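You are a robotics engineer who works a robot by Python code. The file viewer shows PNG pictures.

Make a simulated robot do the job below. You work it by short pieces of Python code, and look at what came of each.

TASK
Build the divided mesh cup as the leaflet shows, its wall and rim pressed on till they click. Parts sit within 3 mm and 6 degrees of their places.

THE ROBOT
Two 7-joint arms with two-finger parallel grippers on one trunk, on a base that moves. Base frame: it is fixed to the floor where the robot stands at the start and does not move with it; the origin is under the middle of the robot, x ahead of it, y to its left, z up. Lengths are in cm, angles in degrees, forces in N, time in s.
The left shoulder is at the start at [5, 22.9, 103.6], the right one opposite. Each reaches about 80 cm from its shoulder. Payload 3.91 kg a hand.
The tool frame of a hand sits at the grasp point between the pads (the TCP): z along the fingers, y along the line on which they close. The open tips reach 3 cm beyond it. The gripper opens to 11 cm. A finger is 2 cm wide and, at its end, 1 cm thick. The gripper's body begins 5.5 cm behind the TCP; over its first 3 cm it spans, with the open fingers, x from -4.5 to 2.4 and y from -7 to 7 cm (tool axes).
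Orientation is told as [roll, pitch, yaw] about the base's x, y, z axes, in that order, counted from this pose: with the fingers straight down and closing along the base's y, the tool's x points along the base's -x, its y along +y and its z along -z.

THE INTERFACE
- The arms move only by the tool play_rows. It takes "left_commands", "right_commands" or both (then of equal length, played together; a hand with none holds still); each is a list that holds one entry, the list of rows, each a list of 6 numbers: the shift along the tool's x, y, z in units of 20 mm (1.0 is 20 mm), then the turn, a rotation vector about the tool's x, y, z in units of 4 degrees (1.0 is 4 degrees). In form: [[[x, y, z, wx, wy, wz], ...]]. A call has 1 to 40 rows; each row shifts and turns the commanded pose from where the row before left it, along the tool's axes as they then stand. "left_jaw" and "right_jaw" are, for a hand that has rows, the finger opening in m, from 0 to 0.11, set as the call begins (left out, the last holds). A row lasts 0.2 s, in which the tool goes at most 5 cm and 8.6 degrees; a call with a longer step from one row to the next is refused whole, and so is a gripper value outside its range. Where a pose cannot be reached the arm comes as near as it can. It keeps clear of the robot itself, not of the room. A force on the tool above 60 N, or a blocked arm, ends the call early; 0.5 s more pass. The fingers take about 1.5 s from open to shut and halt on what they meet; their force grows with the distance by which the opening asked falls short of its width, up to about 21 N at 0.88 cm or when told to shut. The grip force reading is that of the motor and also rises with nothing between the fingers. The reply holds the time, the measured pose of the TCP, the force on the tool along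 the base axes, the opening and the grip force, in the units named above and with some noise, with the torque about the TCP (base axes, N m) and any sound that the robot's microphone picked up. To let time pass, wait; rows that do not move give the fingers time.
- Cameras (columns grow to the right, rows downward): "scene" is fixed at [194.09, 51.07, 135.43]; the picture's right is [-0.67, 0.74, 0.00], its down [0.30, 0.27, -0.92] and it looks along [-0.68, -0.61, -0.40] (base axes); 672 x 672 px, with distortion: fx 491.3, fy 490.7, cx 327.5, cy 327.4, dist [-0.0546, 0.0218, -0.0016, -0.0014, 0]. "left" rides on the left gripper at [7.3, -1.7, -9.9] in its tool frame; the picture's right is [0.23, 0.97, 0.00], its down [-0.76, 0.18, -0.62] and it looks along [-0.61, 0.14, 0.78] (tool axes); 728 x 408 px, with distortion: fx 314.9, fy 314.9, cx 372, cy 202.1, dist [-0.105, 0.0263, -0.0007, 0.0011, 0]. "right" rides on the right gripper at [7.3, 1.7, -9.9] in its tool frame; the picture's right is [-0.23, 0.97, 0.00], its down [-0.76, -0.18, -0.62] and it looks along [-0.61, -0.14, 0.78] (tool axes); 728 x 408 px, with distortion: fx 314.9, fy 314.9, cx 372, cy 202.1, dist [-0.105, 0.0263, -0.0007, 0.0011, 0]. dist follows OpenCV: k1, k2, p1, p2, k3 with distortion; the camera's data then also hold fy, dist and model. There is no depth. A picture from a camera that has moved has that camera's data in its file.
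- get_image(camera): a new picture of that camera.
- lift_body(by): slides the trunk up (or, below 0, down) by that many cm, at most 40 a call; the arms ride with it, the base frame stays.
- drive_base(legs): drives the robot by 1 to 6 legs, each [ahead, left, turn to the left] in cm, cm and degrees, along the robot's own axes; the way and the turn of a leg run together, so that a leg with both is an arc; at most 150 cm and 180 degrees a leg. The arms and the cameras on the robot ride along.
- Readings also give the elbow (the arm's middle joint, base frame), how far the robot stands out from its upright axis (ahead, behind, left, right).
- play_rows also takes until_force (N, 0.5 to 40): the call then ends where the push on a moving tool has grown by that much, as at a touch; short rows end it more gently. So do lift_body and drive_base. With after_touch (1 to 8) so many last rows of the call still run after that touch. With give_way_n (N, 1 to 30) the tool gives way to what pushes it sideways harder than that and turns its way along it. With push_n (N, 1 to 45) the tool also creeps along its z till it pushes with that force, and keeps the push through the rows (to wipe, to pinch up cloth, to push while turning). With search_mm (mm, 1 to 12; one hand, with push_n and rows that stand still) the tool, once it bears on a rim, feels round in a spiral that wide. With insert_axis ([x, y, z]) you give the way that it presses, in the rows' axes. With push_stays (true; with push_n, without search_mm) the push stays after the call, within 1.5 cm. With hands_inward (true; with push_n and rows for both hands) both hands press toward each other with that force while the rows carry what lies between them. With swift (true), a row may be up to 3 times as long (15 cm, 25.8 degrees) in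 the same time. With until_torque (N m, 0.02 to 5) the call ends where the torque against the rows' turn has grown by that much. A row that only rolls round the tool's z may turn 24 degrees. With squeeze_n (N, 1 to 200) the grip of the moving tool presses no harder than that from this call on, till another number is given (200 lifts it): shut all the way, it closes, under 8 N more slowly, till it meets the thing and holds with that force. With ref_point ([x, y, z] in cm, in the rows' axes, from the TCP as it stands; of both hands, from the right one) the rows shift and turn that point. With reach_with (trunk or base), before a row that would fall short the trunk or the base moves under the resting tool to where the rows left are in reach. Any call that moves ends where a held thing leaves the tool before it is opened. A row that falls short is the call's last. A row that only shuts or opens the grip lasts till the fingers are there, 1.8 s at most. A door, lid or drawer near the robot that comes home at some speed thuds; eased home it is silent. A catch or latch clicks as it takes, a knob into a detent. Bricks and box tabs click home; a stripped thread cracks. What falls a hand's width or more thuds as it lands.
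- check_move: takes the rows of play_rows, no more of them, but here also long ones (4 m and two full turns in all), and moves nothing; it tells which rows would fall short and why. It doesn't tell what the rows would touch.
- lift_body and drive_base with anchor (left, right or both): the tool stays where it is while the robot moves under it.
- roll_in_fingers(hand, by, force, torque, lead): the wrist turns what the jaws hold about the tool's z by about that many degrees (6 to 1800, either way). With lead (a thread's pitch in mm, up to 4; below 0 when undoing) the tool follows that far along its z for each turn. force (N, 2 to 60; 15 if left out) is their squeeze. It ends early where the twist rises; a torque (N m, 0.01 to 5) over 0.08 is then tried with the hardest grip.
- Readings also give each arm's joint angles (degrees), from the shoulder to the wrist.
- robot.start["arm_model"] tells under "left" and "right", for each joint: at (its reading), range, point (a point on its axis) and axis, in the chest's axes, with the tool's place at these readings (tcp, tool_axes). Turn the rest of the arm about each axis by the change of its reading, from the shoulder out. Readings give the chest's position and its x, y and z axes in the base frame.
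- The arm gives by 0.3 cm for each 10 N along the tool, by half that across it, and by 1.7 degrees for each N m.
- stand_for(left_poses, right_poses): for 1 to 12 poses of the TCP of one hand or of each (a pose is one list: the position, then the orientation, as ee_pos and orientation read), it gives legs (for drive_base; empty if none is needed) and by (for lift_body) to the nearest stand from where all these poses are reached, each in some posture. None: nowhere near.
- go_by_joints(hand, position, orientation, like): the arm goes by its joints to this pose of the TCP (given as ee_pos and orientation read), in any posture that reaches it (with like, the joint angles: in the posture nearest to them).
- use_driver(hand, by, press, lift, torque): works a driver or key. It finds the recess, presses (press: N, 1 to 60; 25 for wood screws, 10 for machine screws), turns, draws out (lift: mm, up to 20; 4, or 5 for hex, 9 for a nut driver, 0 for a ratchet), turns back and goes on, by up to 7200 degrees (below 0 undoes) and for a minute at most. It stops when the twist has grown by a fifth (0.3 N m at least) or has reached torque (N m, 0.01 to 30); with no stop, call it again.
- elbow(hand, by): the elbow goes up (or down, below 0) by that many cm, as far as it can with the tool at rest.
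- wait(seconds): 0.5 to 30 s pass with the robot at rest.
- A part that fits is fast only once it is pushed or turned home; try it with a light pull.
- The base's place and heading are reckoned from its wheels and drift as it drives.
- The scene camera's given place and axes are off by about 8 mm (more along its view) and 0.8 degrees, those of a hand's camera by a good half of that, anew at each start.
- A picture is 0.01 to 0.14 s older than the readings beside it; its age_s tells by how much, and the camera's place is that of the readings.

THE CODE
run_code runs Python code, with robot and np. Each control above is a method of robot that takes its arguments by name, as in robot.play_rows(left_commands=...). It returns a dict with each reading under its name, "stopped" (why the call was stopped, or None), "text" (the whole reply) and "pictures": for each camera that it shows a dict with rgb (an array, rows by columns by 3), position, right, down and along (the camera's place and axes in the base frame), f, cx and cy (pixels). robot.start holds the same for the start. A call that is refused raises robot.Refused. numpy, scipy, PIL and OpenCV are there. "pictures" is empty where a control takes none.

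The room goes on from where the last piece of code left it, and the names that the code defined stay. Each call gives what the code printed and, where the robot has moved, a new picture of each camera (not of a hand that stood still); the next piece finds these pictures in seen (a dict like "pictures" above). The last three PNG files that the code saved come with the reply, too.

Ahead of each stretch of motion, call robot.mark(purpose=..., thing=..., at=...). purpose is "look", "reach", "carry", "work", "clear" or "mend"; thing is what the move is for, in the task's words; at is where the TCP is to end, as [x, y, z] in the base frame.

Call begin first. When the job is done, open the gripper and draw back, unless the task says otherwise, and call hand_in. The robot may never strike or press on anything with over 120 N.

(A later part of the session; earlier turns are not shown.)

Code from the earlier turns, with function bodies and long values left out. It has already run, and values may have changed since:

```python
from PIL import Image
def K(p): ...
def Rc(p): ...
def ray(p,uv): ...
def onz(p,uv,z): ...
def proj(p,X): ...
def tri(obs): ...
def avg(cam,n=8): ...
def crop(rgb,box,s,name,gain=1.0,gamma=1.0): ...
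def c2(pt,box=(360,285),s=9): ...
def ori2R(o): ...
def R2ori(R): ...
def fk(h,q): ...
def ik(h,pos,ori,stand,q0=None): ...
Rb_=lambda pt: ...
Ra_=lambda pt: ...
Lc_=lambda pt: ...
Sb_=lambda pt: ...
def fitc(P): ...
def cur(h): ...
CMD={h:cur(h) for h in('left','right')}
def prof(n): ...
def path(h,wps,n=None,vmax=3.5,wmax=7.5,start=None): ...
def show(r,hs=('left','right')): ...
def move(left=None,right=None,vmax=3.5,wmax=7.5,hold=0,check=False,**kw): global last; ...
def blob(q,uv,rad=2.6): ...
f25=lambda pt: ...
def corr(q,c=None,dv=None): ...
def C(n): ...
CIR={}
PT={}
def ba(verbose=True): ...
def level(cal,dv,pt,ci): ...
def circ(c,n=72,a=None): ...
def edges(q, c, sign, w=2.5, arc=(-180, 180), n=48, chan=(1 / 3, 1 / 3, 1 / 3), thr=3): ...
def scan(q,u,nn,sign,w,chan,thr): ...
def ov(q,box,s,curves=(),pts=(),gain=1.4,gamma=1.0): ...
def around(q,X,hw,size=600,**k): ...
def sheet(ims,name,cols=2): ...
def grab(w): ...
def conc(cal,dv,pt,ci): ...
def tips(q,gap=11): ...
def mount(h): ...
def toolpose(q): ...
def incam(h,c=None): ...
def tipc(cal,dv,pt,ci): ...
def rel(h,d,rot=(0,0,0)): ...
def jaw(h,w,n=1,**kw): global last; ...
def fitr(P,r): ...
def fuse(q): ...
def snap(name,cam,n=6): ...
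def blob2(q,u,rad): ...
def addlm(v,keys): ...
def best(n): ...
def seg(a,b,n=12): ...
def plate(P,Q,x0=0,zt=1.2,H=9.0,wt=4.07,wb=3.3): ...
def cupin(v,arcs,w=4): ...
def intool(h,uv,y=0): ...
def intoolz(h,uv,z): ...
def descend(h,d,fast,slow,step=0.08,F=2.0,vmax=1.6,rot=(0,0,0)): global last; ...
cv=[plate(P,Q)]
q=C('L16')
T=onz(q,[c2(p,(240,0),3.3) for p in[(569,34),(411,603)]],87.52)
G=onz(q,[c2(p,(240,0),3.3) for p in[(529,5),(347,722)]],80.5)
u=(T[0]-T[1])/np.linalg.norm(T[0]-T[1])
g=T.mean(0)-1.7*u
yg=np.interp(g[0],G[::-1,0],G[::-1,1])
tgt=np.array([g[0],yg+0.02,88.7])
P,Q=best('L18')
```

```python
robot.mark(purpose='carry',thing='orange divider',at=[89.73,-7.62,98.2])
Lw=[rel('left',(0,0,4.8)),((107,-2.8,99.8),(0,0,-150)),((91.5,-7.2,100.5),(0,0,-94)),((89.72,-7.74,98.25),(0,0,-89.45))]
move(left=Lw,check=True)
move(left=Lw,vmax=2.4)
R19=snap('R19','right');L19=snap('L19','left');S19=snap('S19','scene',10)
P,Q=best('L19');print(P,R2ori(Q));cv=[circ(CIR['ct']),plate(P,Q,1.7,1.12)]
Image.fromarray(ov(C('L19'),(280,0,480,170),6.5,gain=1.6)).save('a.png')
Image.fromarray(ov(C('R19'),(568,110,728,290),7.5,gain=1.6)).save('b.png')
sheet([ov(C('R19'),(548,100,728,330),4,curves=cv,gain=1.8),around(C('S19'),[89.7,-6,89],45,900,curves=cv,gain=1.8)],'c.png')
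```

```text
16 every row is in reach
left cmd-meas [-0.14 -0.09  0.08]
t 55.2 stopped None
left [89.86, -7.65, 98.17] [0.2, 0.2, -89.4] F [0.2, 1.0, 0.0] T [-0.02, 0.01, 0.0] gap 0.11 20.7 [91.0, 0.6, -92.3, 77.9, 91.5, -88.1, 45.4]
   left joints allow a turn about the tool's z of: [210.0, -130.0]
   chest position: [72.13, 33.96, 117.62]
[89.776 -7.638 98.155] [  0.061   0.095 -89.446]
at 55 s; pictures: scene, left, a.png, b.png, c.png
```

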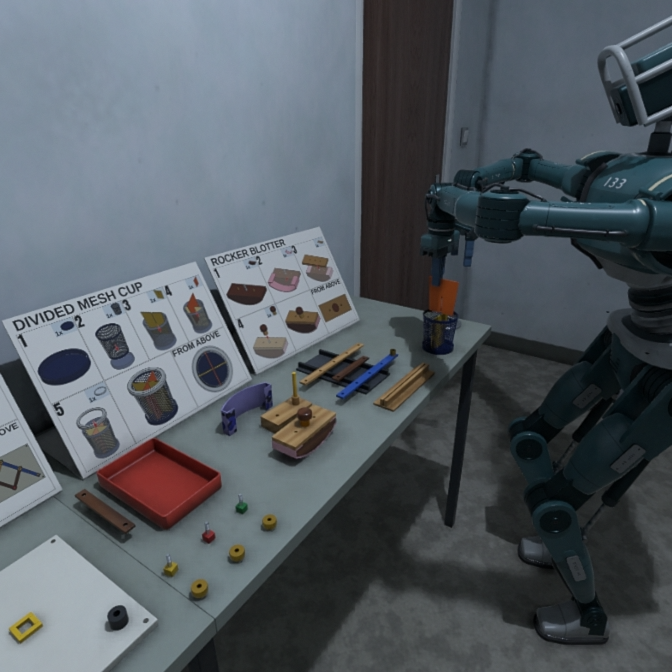

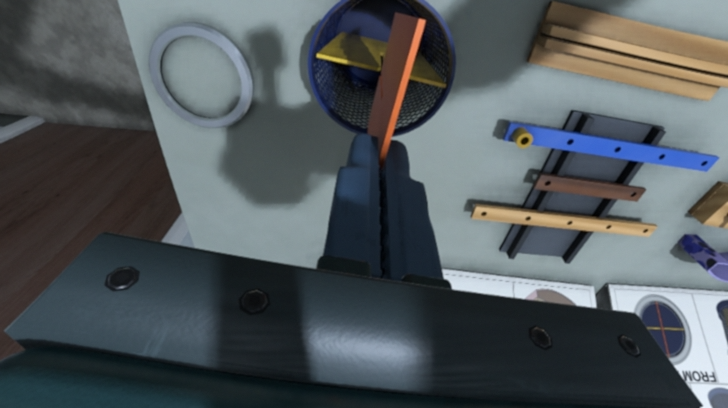

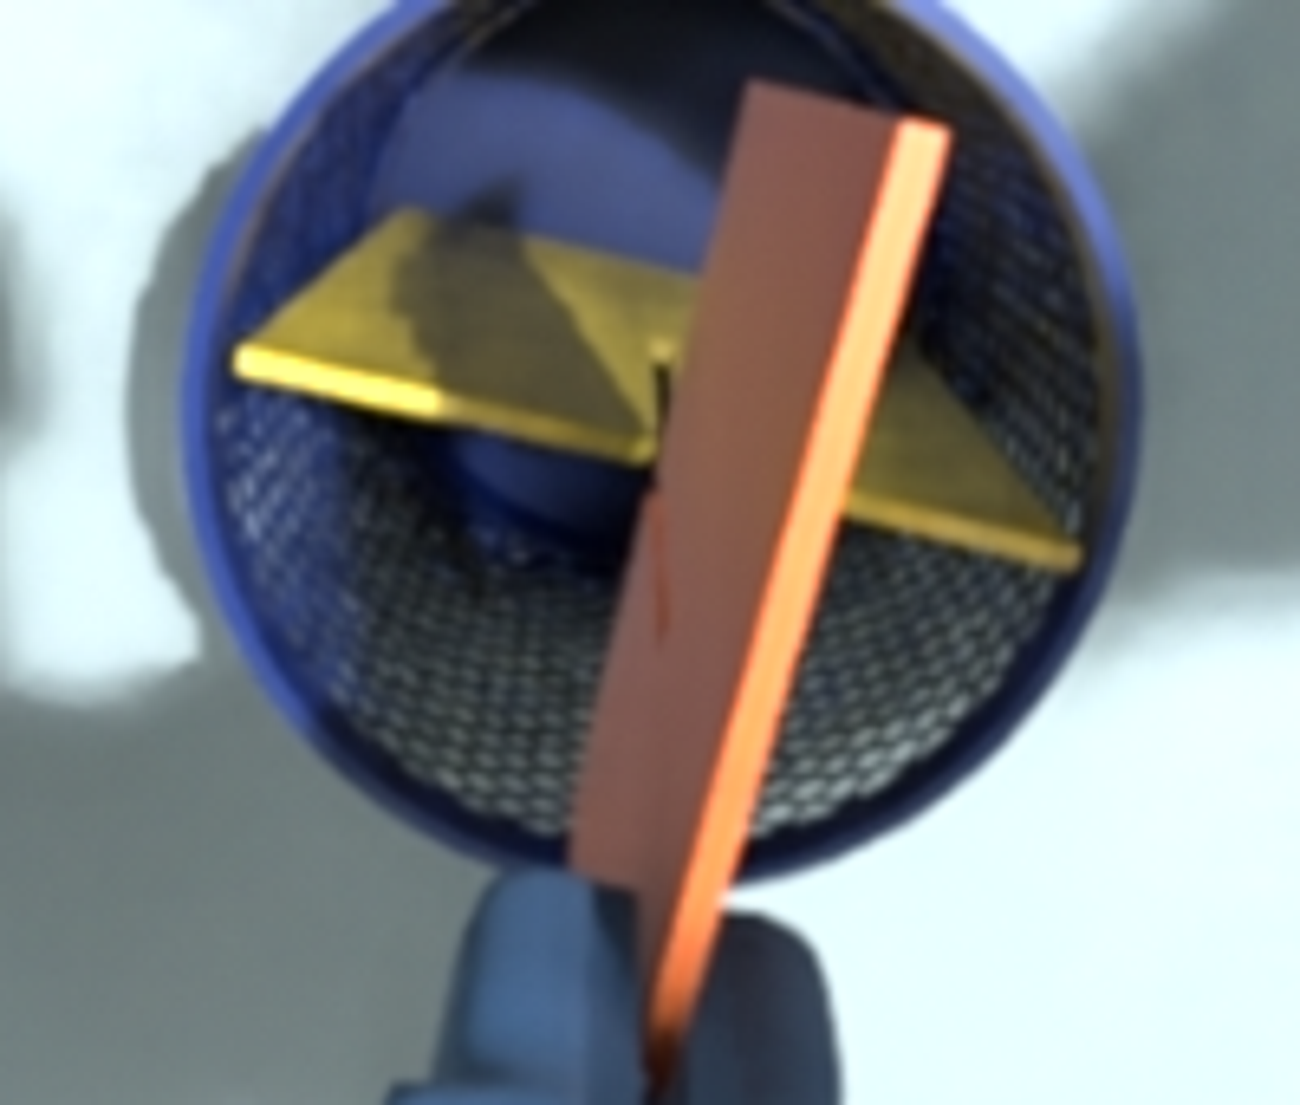

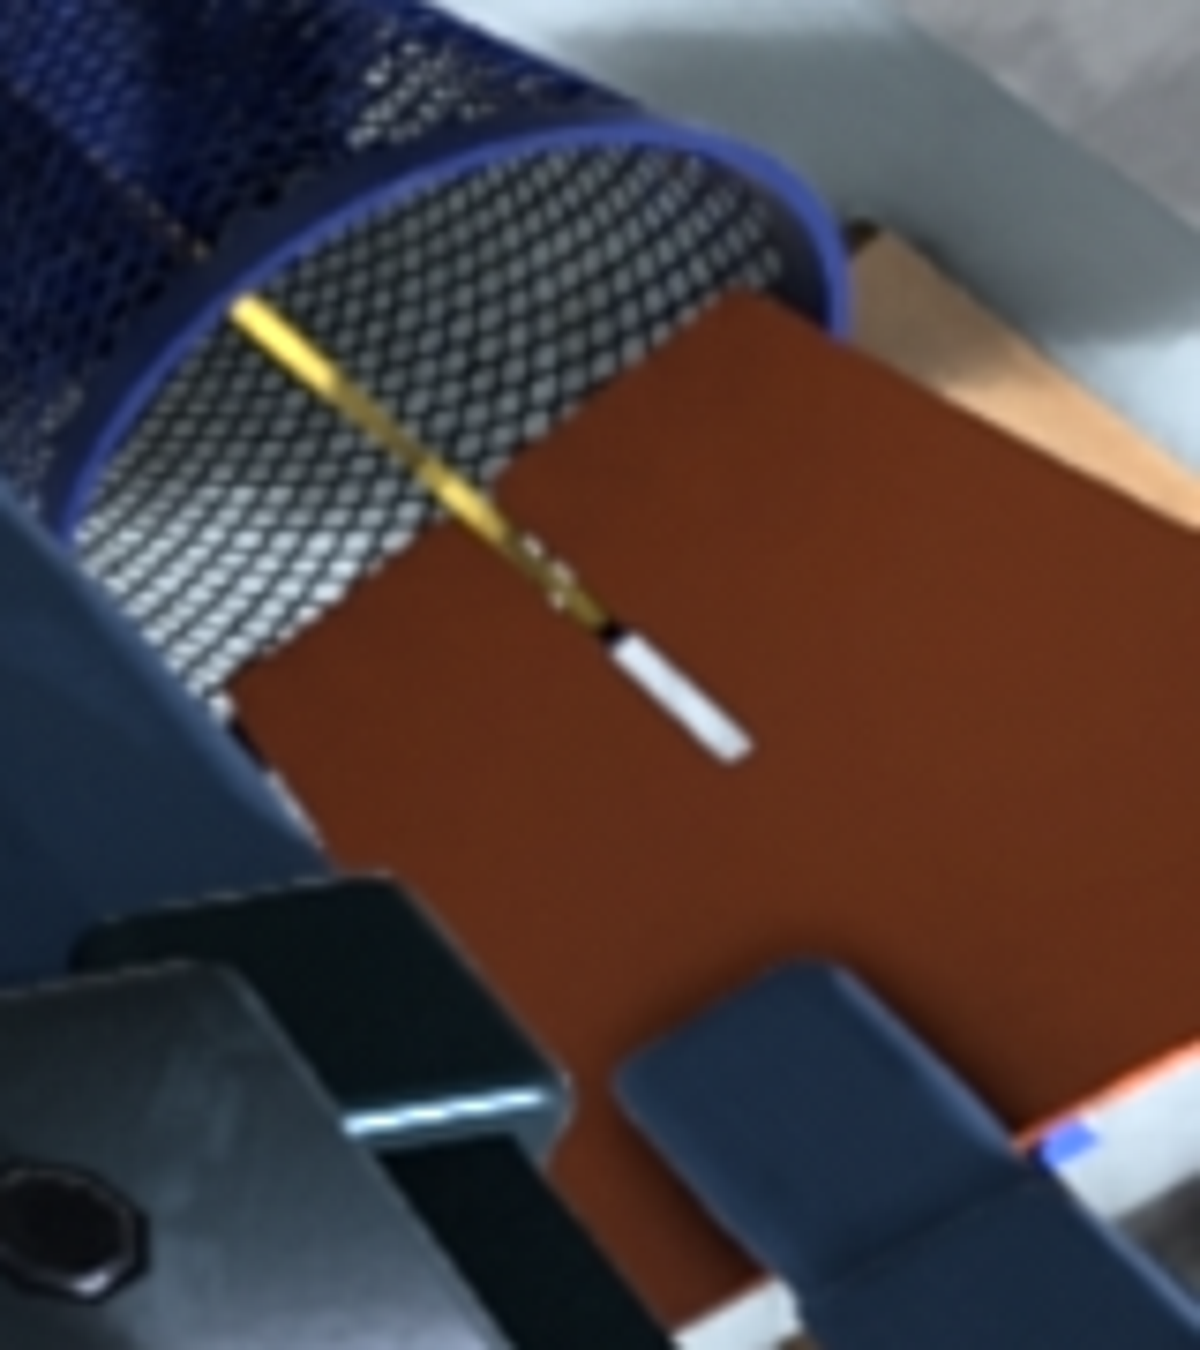

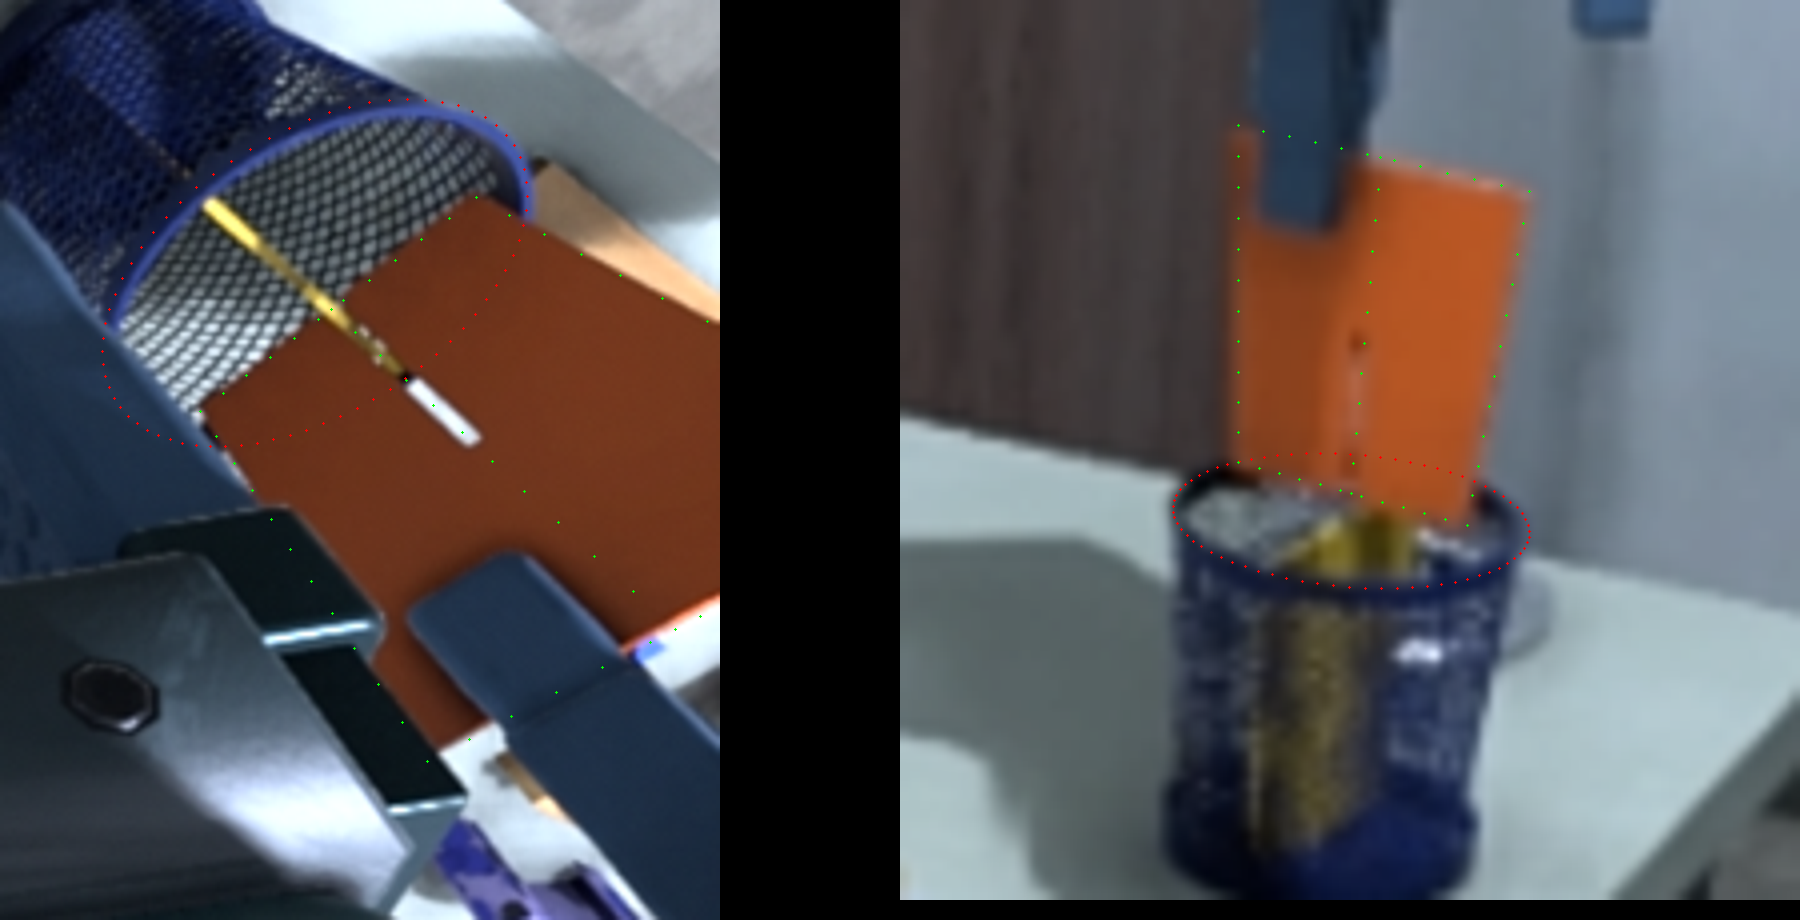

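```python
q=C('L19');P,Q=best('L19');A=lambda p:c2(p,(280,0),6.5)
for z in(87.2,87.3,87.4):
    Y=onz(q,[A((236,359)),A((1080,560))],z);print(z,Y.mean(0),np.linalg.norm(Y[0]-Y[1]),np.degrees(np.arctan2(*(Y[1]-Y[0])[[1,0]])))
print('y slot end',onz(q,A((664,350)),82.7),'y bottom corner',onz(q,A((402,207)),78.3))
zb=P[2]-10.12
O=onz(q,[A((750,79)),A((568,866))],zb);print('orange bottom face',O,O.mean(0),np.linalg.norm(O[0]-O[1]),np.degrees(np.arctan2(*(O[0]-O[1])[[1,0]])))
print('orange top',onz(q,[A((900,118)),A((951,128))],P[2]-1.12))
q=C('R19');B=lambda p:c2(p,(568,110),7.5)
print('R yellow',onz(q,[B((238,303)),B((418,462)),B((603,625))],87.3))
for p in[(470,505),(626,647),(742,754),(742,287),(226,688)]:
    d=ray(q,B(p))[0];print(q['position']+d*(89.75-q['position'][0])/d[0])
```

```text
87.2 [89.817 -5.996 87.2  ] 8.313547957588044 0.84090299910852
87.3 [89.808 -5.971 87.3  ] 8.272238995185752 0.840902999108517
87.4 [89.799 -5.945 87.4  ] 8.230930032783462 0.840902999108514
y slot end [[89.845 -5.969 82.7  ]] y bottom corner [[86.419 -5.944 78.3  ]]
orange bottom face [[89.595 -2.594 88.035]
 [89.792 -9.979 88.035]] [89.693 -6.287 88.035] 7.387884356132475 91.5240186882919
orange top [[89.573 -1.807 97.035]
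 [89.808 -1.788 97.035]]
R yellow [[85.697 -5.988 87.3  ]
 [89.508 -5.959 87.3  ]
 [93.959 -5.907 87.3  ]]
[89.75  -5.92  88.031]
[89.75  -5.899 90.697]
[89.75  -5.892 92.45 ]
[89.75  -2.574 87.94 ]
[89.75  -9.149 87.985]
at 55 s; pictures: none, as the robot has not moved
```

```python
robot.mark(purpose='carry',thing='orange divider',at=[89.8,-7.67,88.4])
move(left=[rel('left',(0.05,-0.04,-0.6)),rel('left',(0.05,-0.04,-4.5))],vmax=0.45,until_force=3)
R20=snap('R20','right');L20=snap('L20','left')
P,Q=best('L20');print(P,R2ori(Q))
Image.fromarray(ov(C('L20'),(280,0,480,170),6.5,gain=1.6)).save('a.png')
Image.fromarray(ov(C('R20'),(568,110,728,290),7.5,gain=1.6)).save('b.png')
```

```text
left cmd-meas [ 0.03 -0.18  0.1 ]
t 58.2 stopped None
left [89.74, -7.6, 93.65] [0.2, 0.2, -89.5] F [0.0, -0.6, -0.4] T [0.02, -0.02, 0.01] gap 0.11 20.5 [87.3, 0.1, -96.0, 77.0, 88.8, -83.7, 45.1]
   left joints allow a turn about the tool's z of: [210.0, -130.0]
   chest position: [72.13, 33.95, 117.66]
[89.676 -7.578 93.672] [  0.086   0.063 -89.553]
at 58 s; pictures: scene, left, a.png, b.png
```

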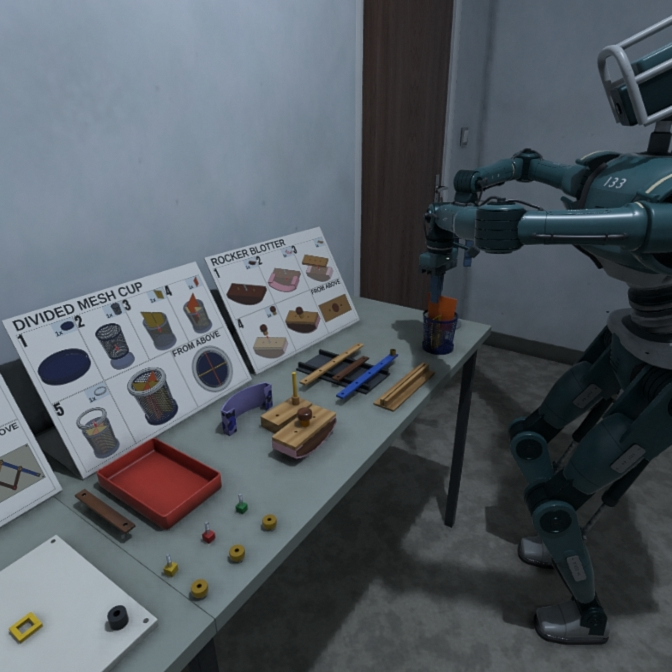

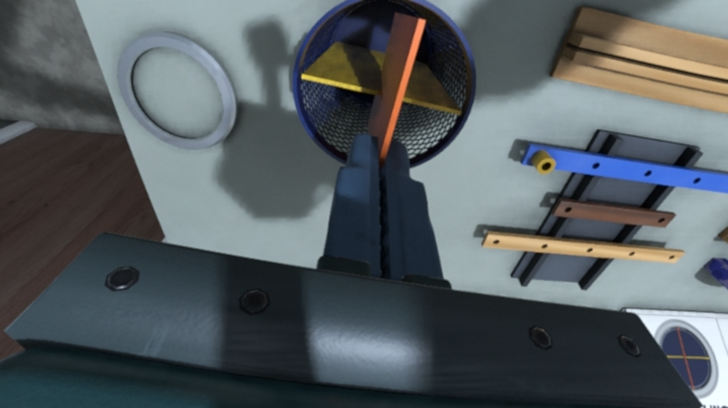

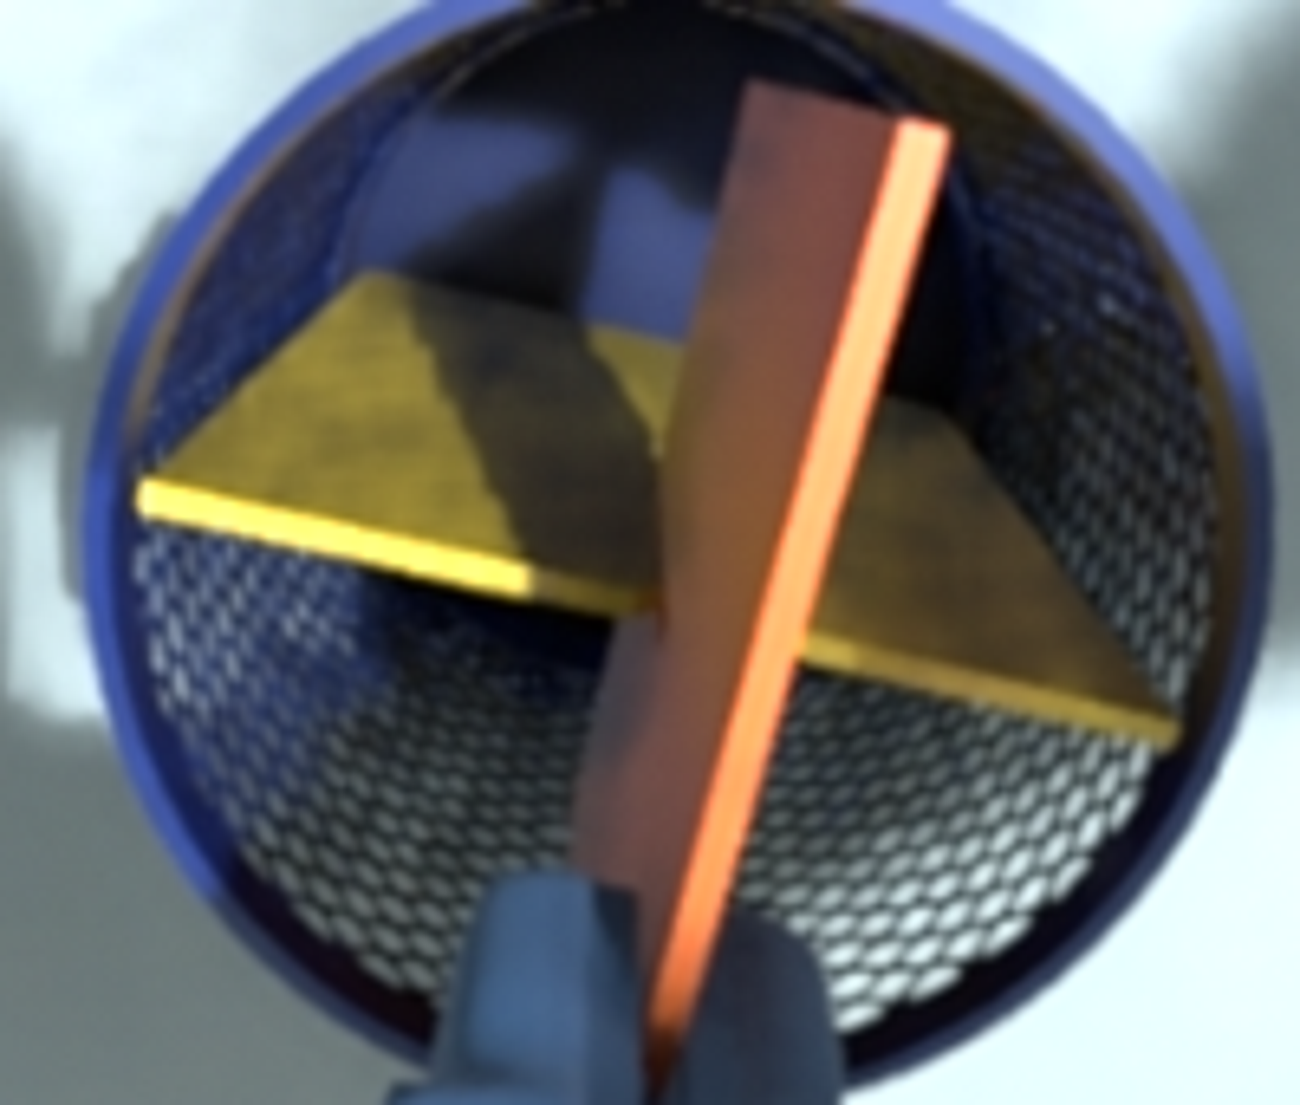

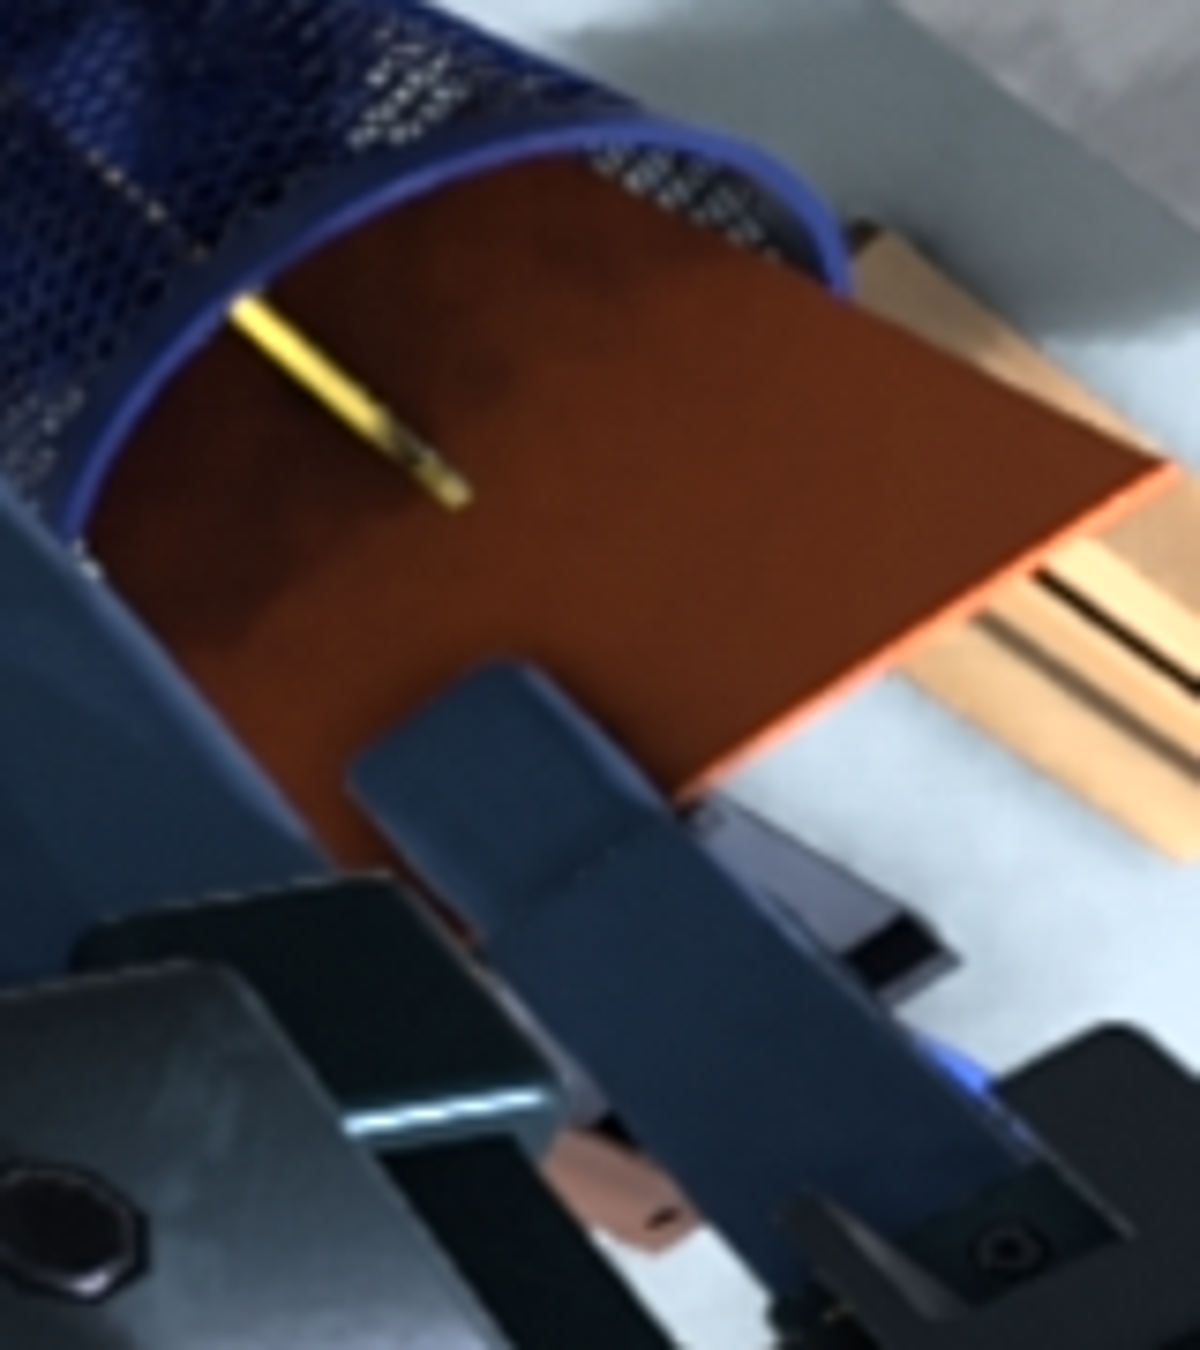

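```python
q=C('L20');P,Q=best('L20')
Y=onz(q,[A((138,497)),A((1178,738))],87.35);print(Y.mean(0),np.linalg.norm(Y[0]-Y[1]),P+Q@[1.7,-0.02,6])
robot.mark(purpose='work',thing='orange divider',at=[89.75,-7.65,88.35])
keep=CMD['left'];z0=cur('left')[0][2]
move(left=[rel('left',(0.0,0.0,-5.6))],vmax=0.28,until_force=4)
CMD['left']=(keep[0]+[0,0,cur('left')[0][2]-z0],keep[1])
R21=snap('R21','right');L21=snap('L21','left')
P,Q=best('L21');print(P,R2ori(Q))
Image.fromarray(ov(C('L21'),(240,0,520,250),4.5,gain=1.6)).save('a.png')
Image.fromarray(ov(C('R21'),(528,70,728,270),5.5,gain=1.6)).save('b.png')
```

```text
[89.671 -5.912 87.35 ] 8.251564885131234 [89.652 -5.871 87.674]
left cmd-meas [0. 0. 0.]
t 63.3 stopped stopped in row 23 (left hand): the force on the tool changed by as much as was asked; the commanded pose now lies on the row's line, as far along as the tool got
left [89.71, -7.62, 88.47] [0.2, 0.2, -89.5] F [-0.5, -0.7, 0.9] T [0.04, -0.04, 0.04] gap 0.11 20.8 [81.9, -0.7, -98.8, 74.3, 84.5, -79.7, 44.2]
   left joints allow a turn about the tool's z of: [210.0, -130.0]
   chest position: [72.13, 33.96, 117.65]
   stopped in row 23 (left hand): the force on the tool changed by as much as was asked; the commanded pose now lies on the row's line, as far along as the tool got
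[89.659 -7.65  88.451] [  0.094   0.249 -89.432]
at 63 s; pictures: scene, left, a.png, b.png
```

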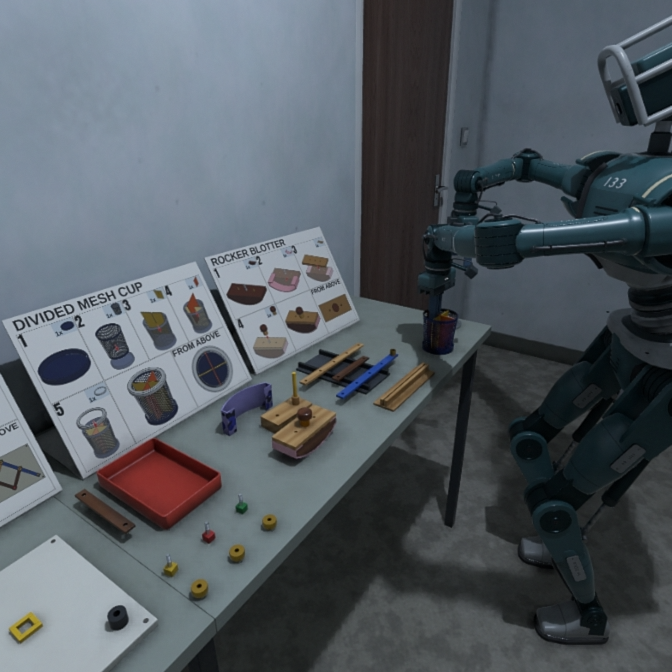

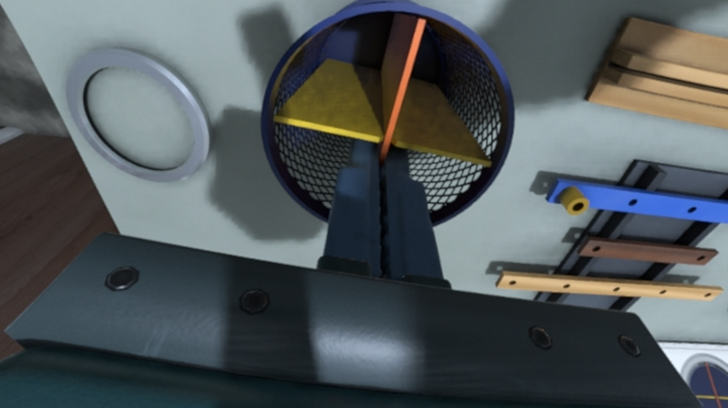

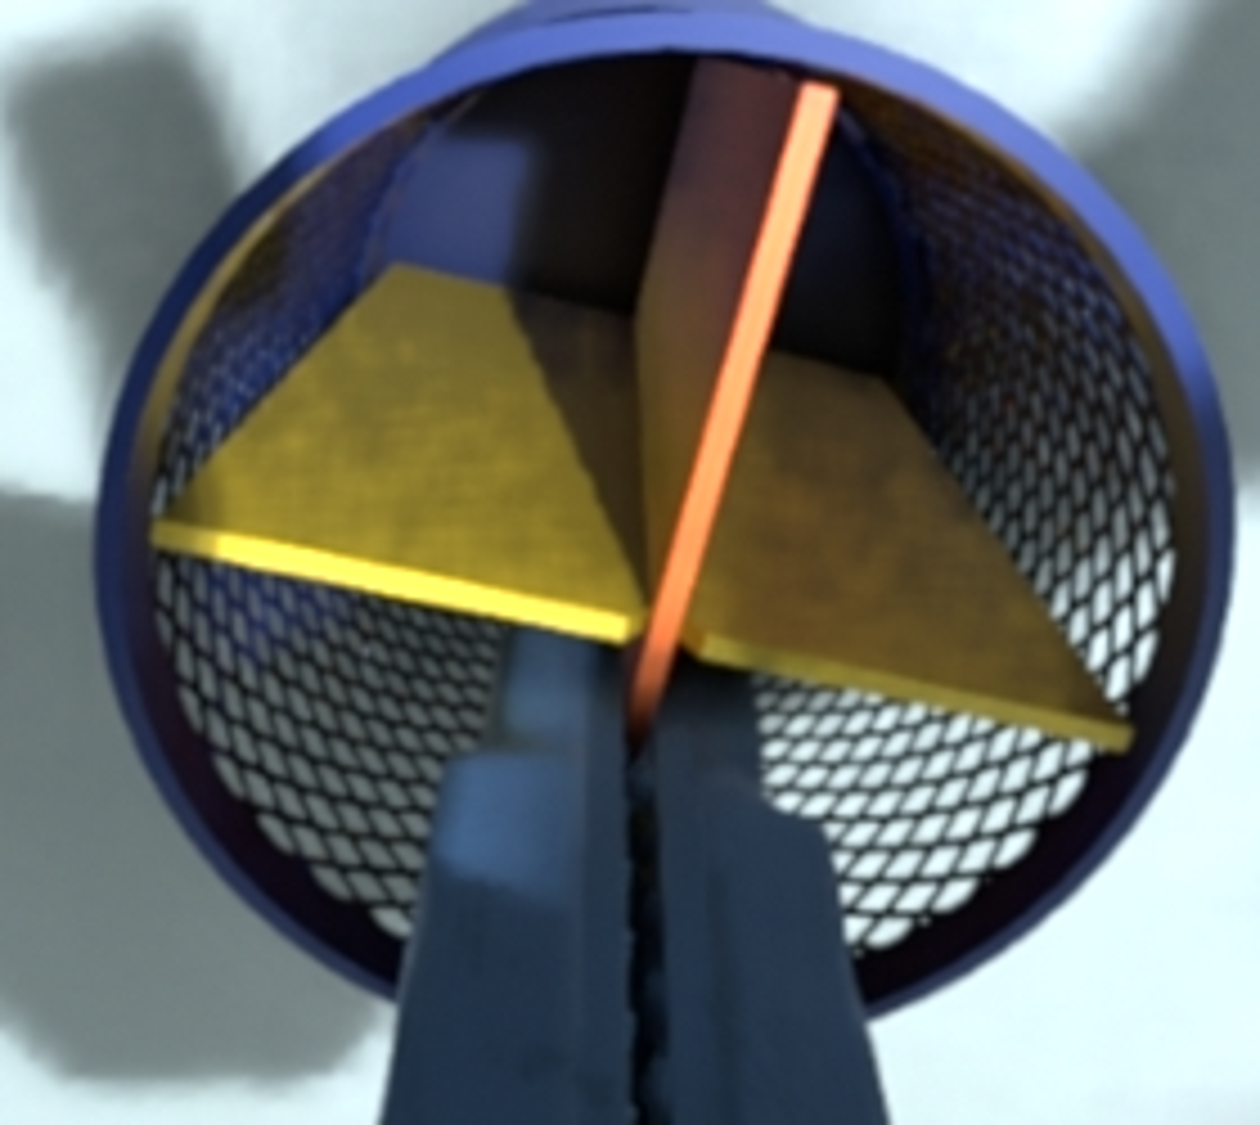

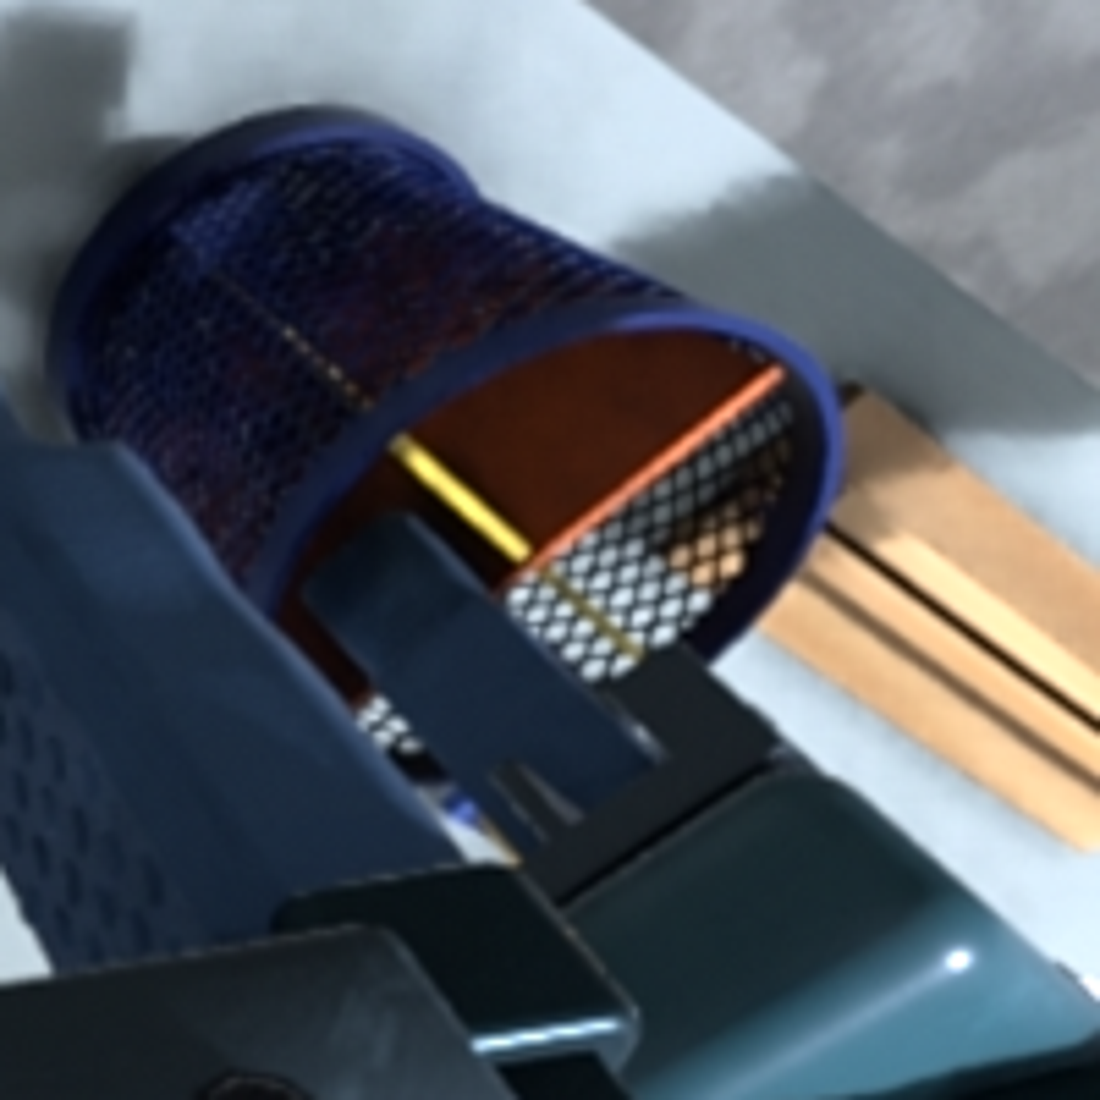

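```python
robot.mark(purpose='clear',thing='orange divider',at=[111,-6,102])
jaw('left',0.016)
move(left=[rel('left',(0,0,4.0)),((95,-7.3,97),(0,0,-97)),((111,-6,102),(0,0,-120))],vmax=2.6)
R22=snap('R22','right');L22=snap('L22','left');S22=snap('S22','scene',10)
for v in('L19','L20','L21','L22'): addlm(v,['b0','b1','b2','c0','w0','w1','w2','w3'] if v!='L22' else ['b2','b3','w2','w3','w4'])
CIR['rb']=np.r_[CIR['ro'][:2],77.95,4.8]
sheet([around(C(v),CIR['ro'][:3],hw,750,curves=[circ(CIR[k]) for k in('ro','ri','rb')]) for v,hw in(('L21',85),('R22',60),('R6',85),('L20',75))],'a.png')
sheet([around(C(v),CIR['ct'][:3],hw,800,curves=[circ(CIR['ct'])],gain=1.7) for v,hw in(('L22',70),('R22',70))],'b.png')
```

```text
t 63.8 stopped None
left [89.72, -7.62, 88.47] [0.2, 0.2, -89.5] F [-0.4, 0.1, 0.4] T [-0.02, 0.02, 0.01] gap 1.6 0.1 [81.9, -0.7, -98.8, 74.3, 84.5, -79.7, 44.2]
   left_mean force: [0.32, 0.17, 0.21]
   right_mean force: [0.18, 0.42, 0.08]
   left joints allow a turn about the tool's z of: [210.0, -130.0]
   chest position: [72.13, 33.96, 117.65]
left cmd-meas [-0.06 -0.03  0.03]
t 67.1 stopped None
left [111.06, -5.97, 101.97] [-0.1, 0.2, -119.7] F [0.3, 0.7, 0.1] T [0.01, 0.02, 0.0] gap 1.6 0.1 [93.9, 23.4, -90.4, 74.4, 93.3, -92.2, -11.1]
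   left joints allow a turn about the tool's z of: [160.0, -180.0]
   chest position: [72.13, 33.96, 117.66]
at 67 s; pictures: scene, left, a.png, b.png
```

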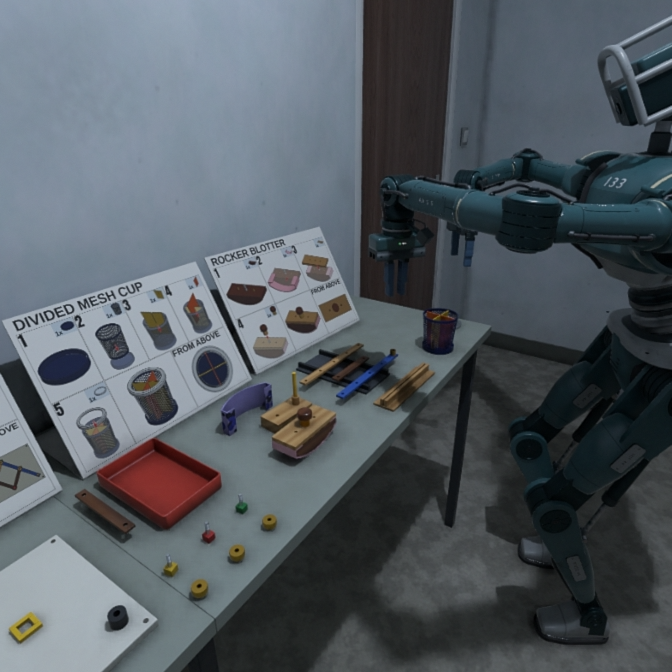

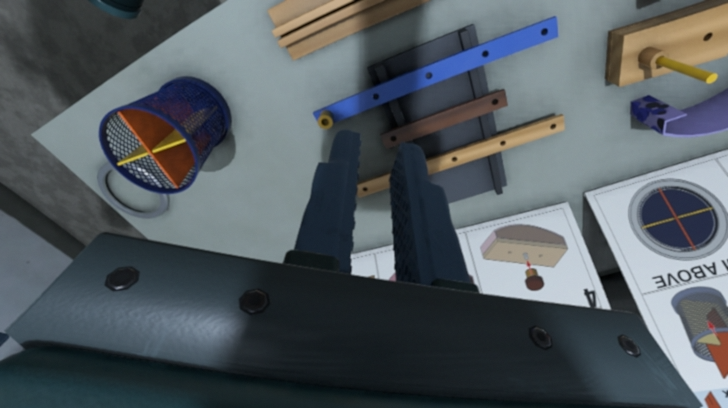

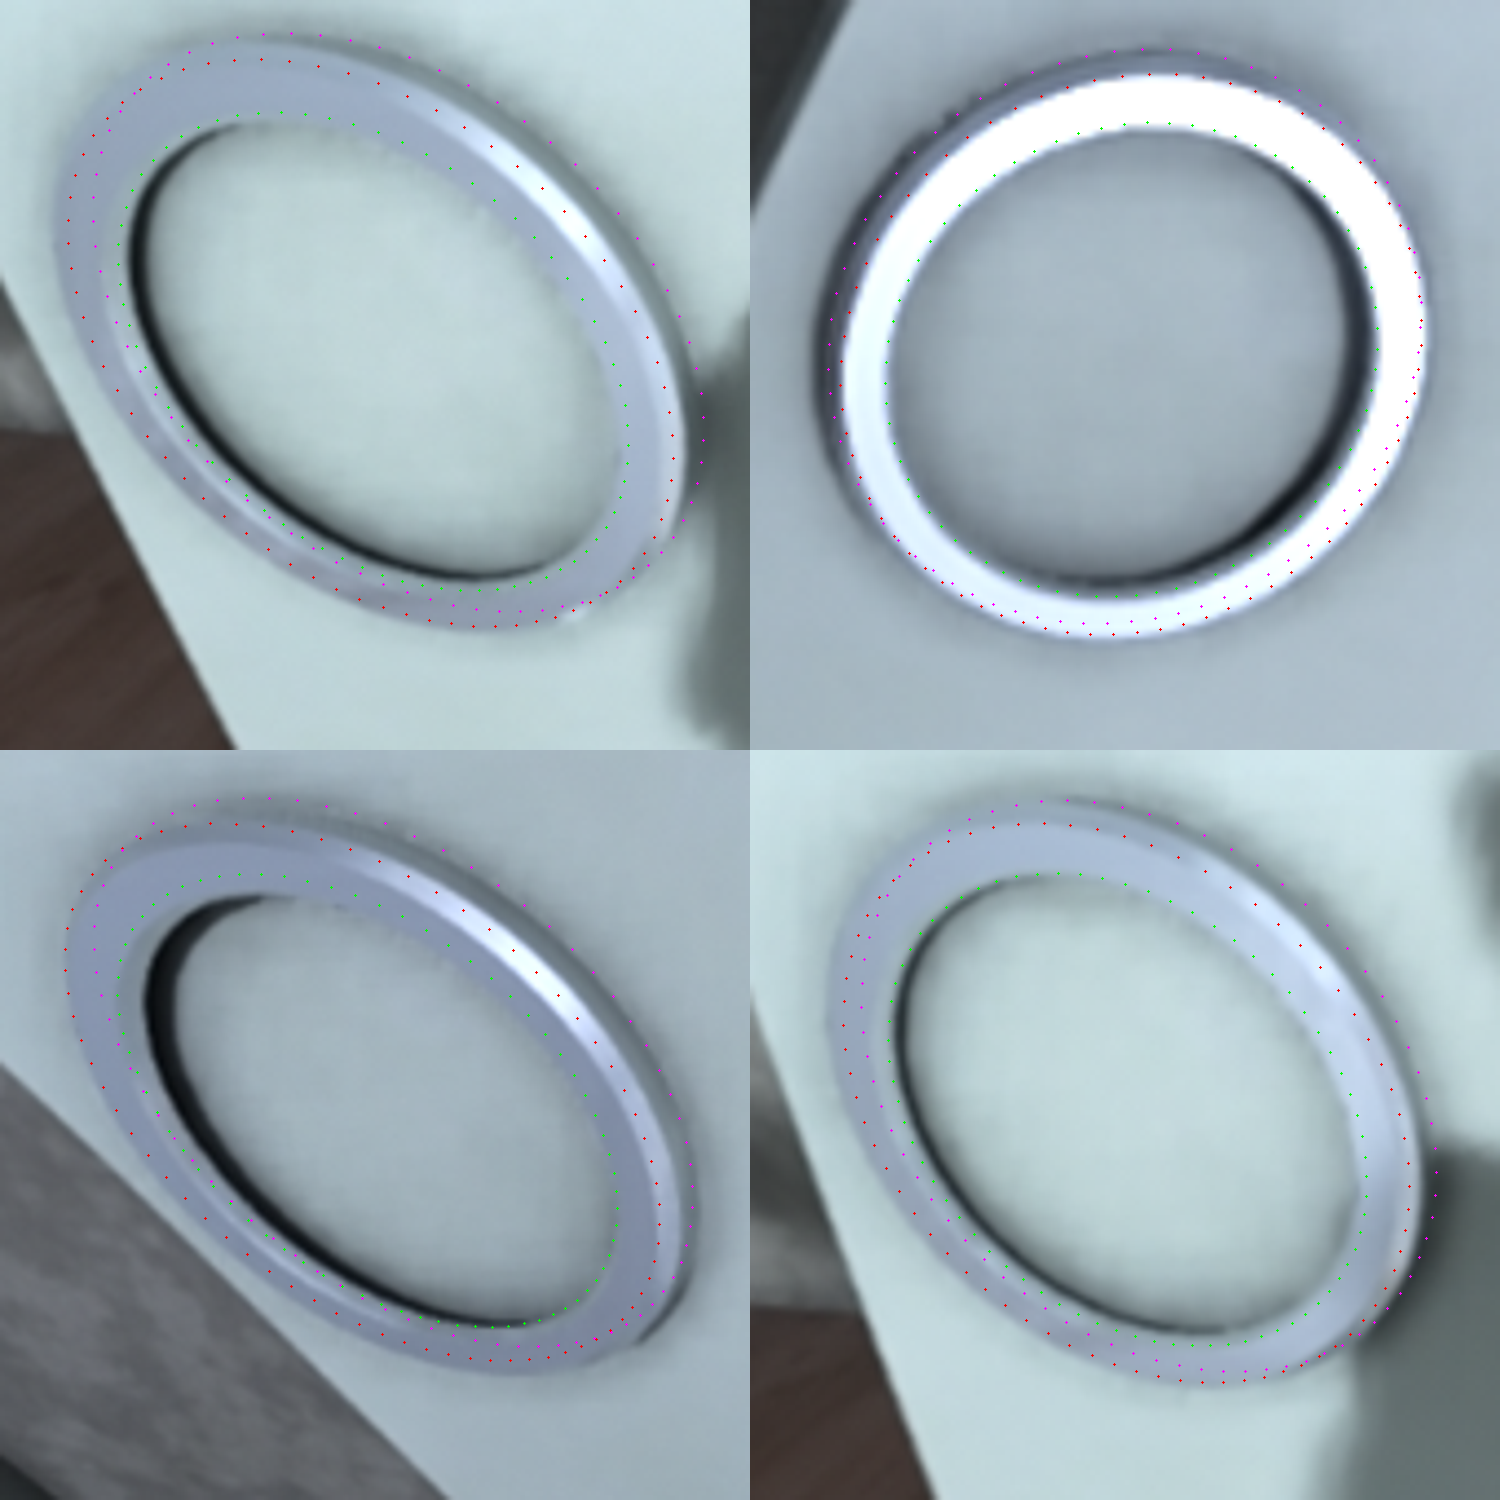

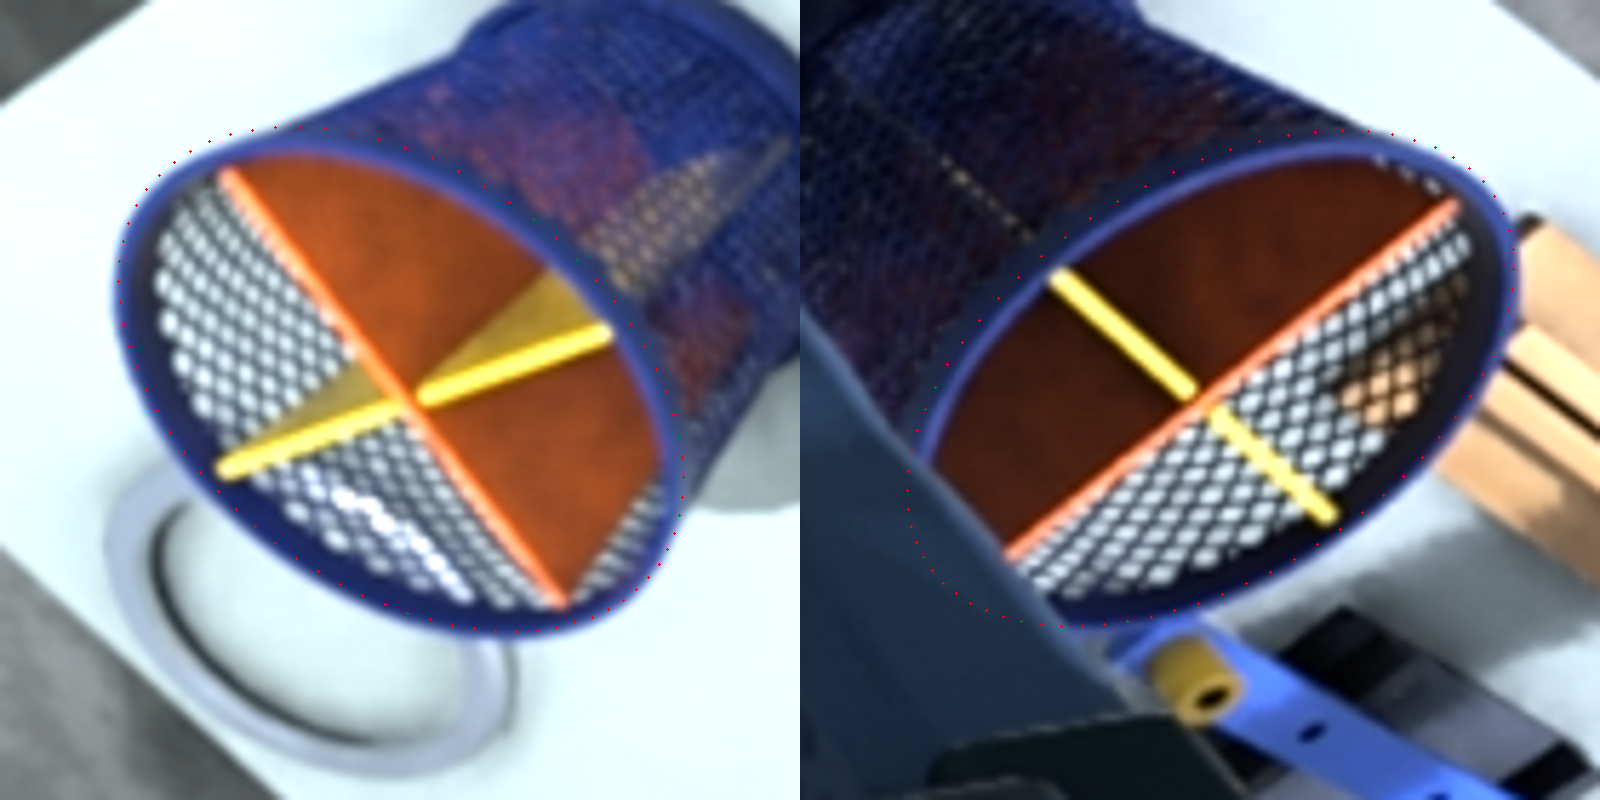

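```python
robot.mark(purpose='reach',thing='rim',at=[74.44,-12.63,81.05])
o=(0,0,-52)
move(right=[((74.2,-12.58,87),o),((74.42,-12.58,83.2),o)],vmax=2.4)
R23=snap('R23','right');L23=snap('L23','left')
P,Q=best('R23');print(P,R2ori(Q));q=C('R23')
eo=edges(q,CIR['ro'],-1,4,chan=(0,0,1),n=60,thr=2);ei=edges(q,CIR['ri'],1,4,chan=(0,0,1),n=60,thr=2)
for e in(eo,ei): f=fitc(onz(q,e,78.72));print(len(e),f,f[:2]-P[:2])
Image.fromarray(ov(q,(220,20,560,260),4,curves=[circ(CIR[k]) for k in('ro','ri','rb')],pts=[eo,ei])).save('a.png')
```

```text
right cmd-meas [-0.11 -0.04  0.12]
t 69.6 stopped None
right [74.53, -12.54, 83.08] [0.0, -0.2, -51.9] F [-0.4, 0.6, 0.0] T [0.0, 0.03, -0.02] gap 10.96 0.0 [84.1, 51.3, -112.4, 108.9, -103.3, 65.8, -124.3]
   right joints allow a turn about the tool's z of: [300.0, -50.0]
   chest position: [72.13, 33.95, 117.57]
[ 74.527 -12.579  83.123] [  0.062  -0.21  -51.936]
59 [ 74.468 -12.662   4.631   0.034] [-0.058 -0.083]
60 [ 74.495 -12.618   3.925   0.084] [-0.031 -0.04 ]
at 70 s; pictures: scene, right, a.png
```

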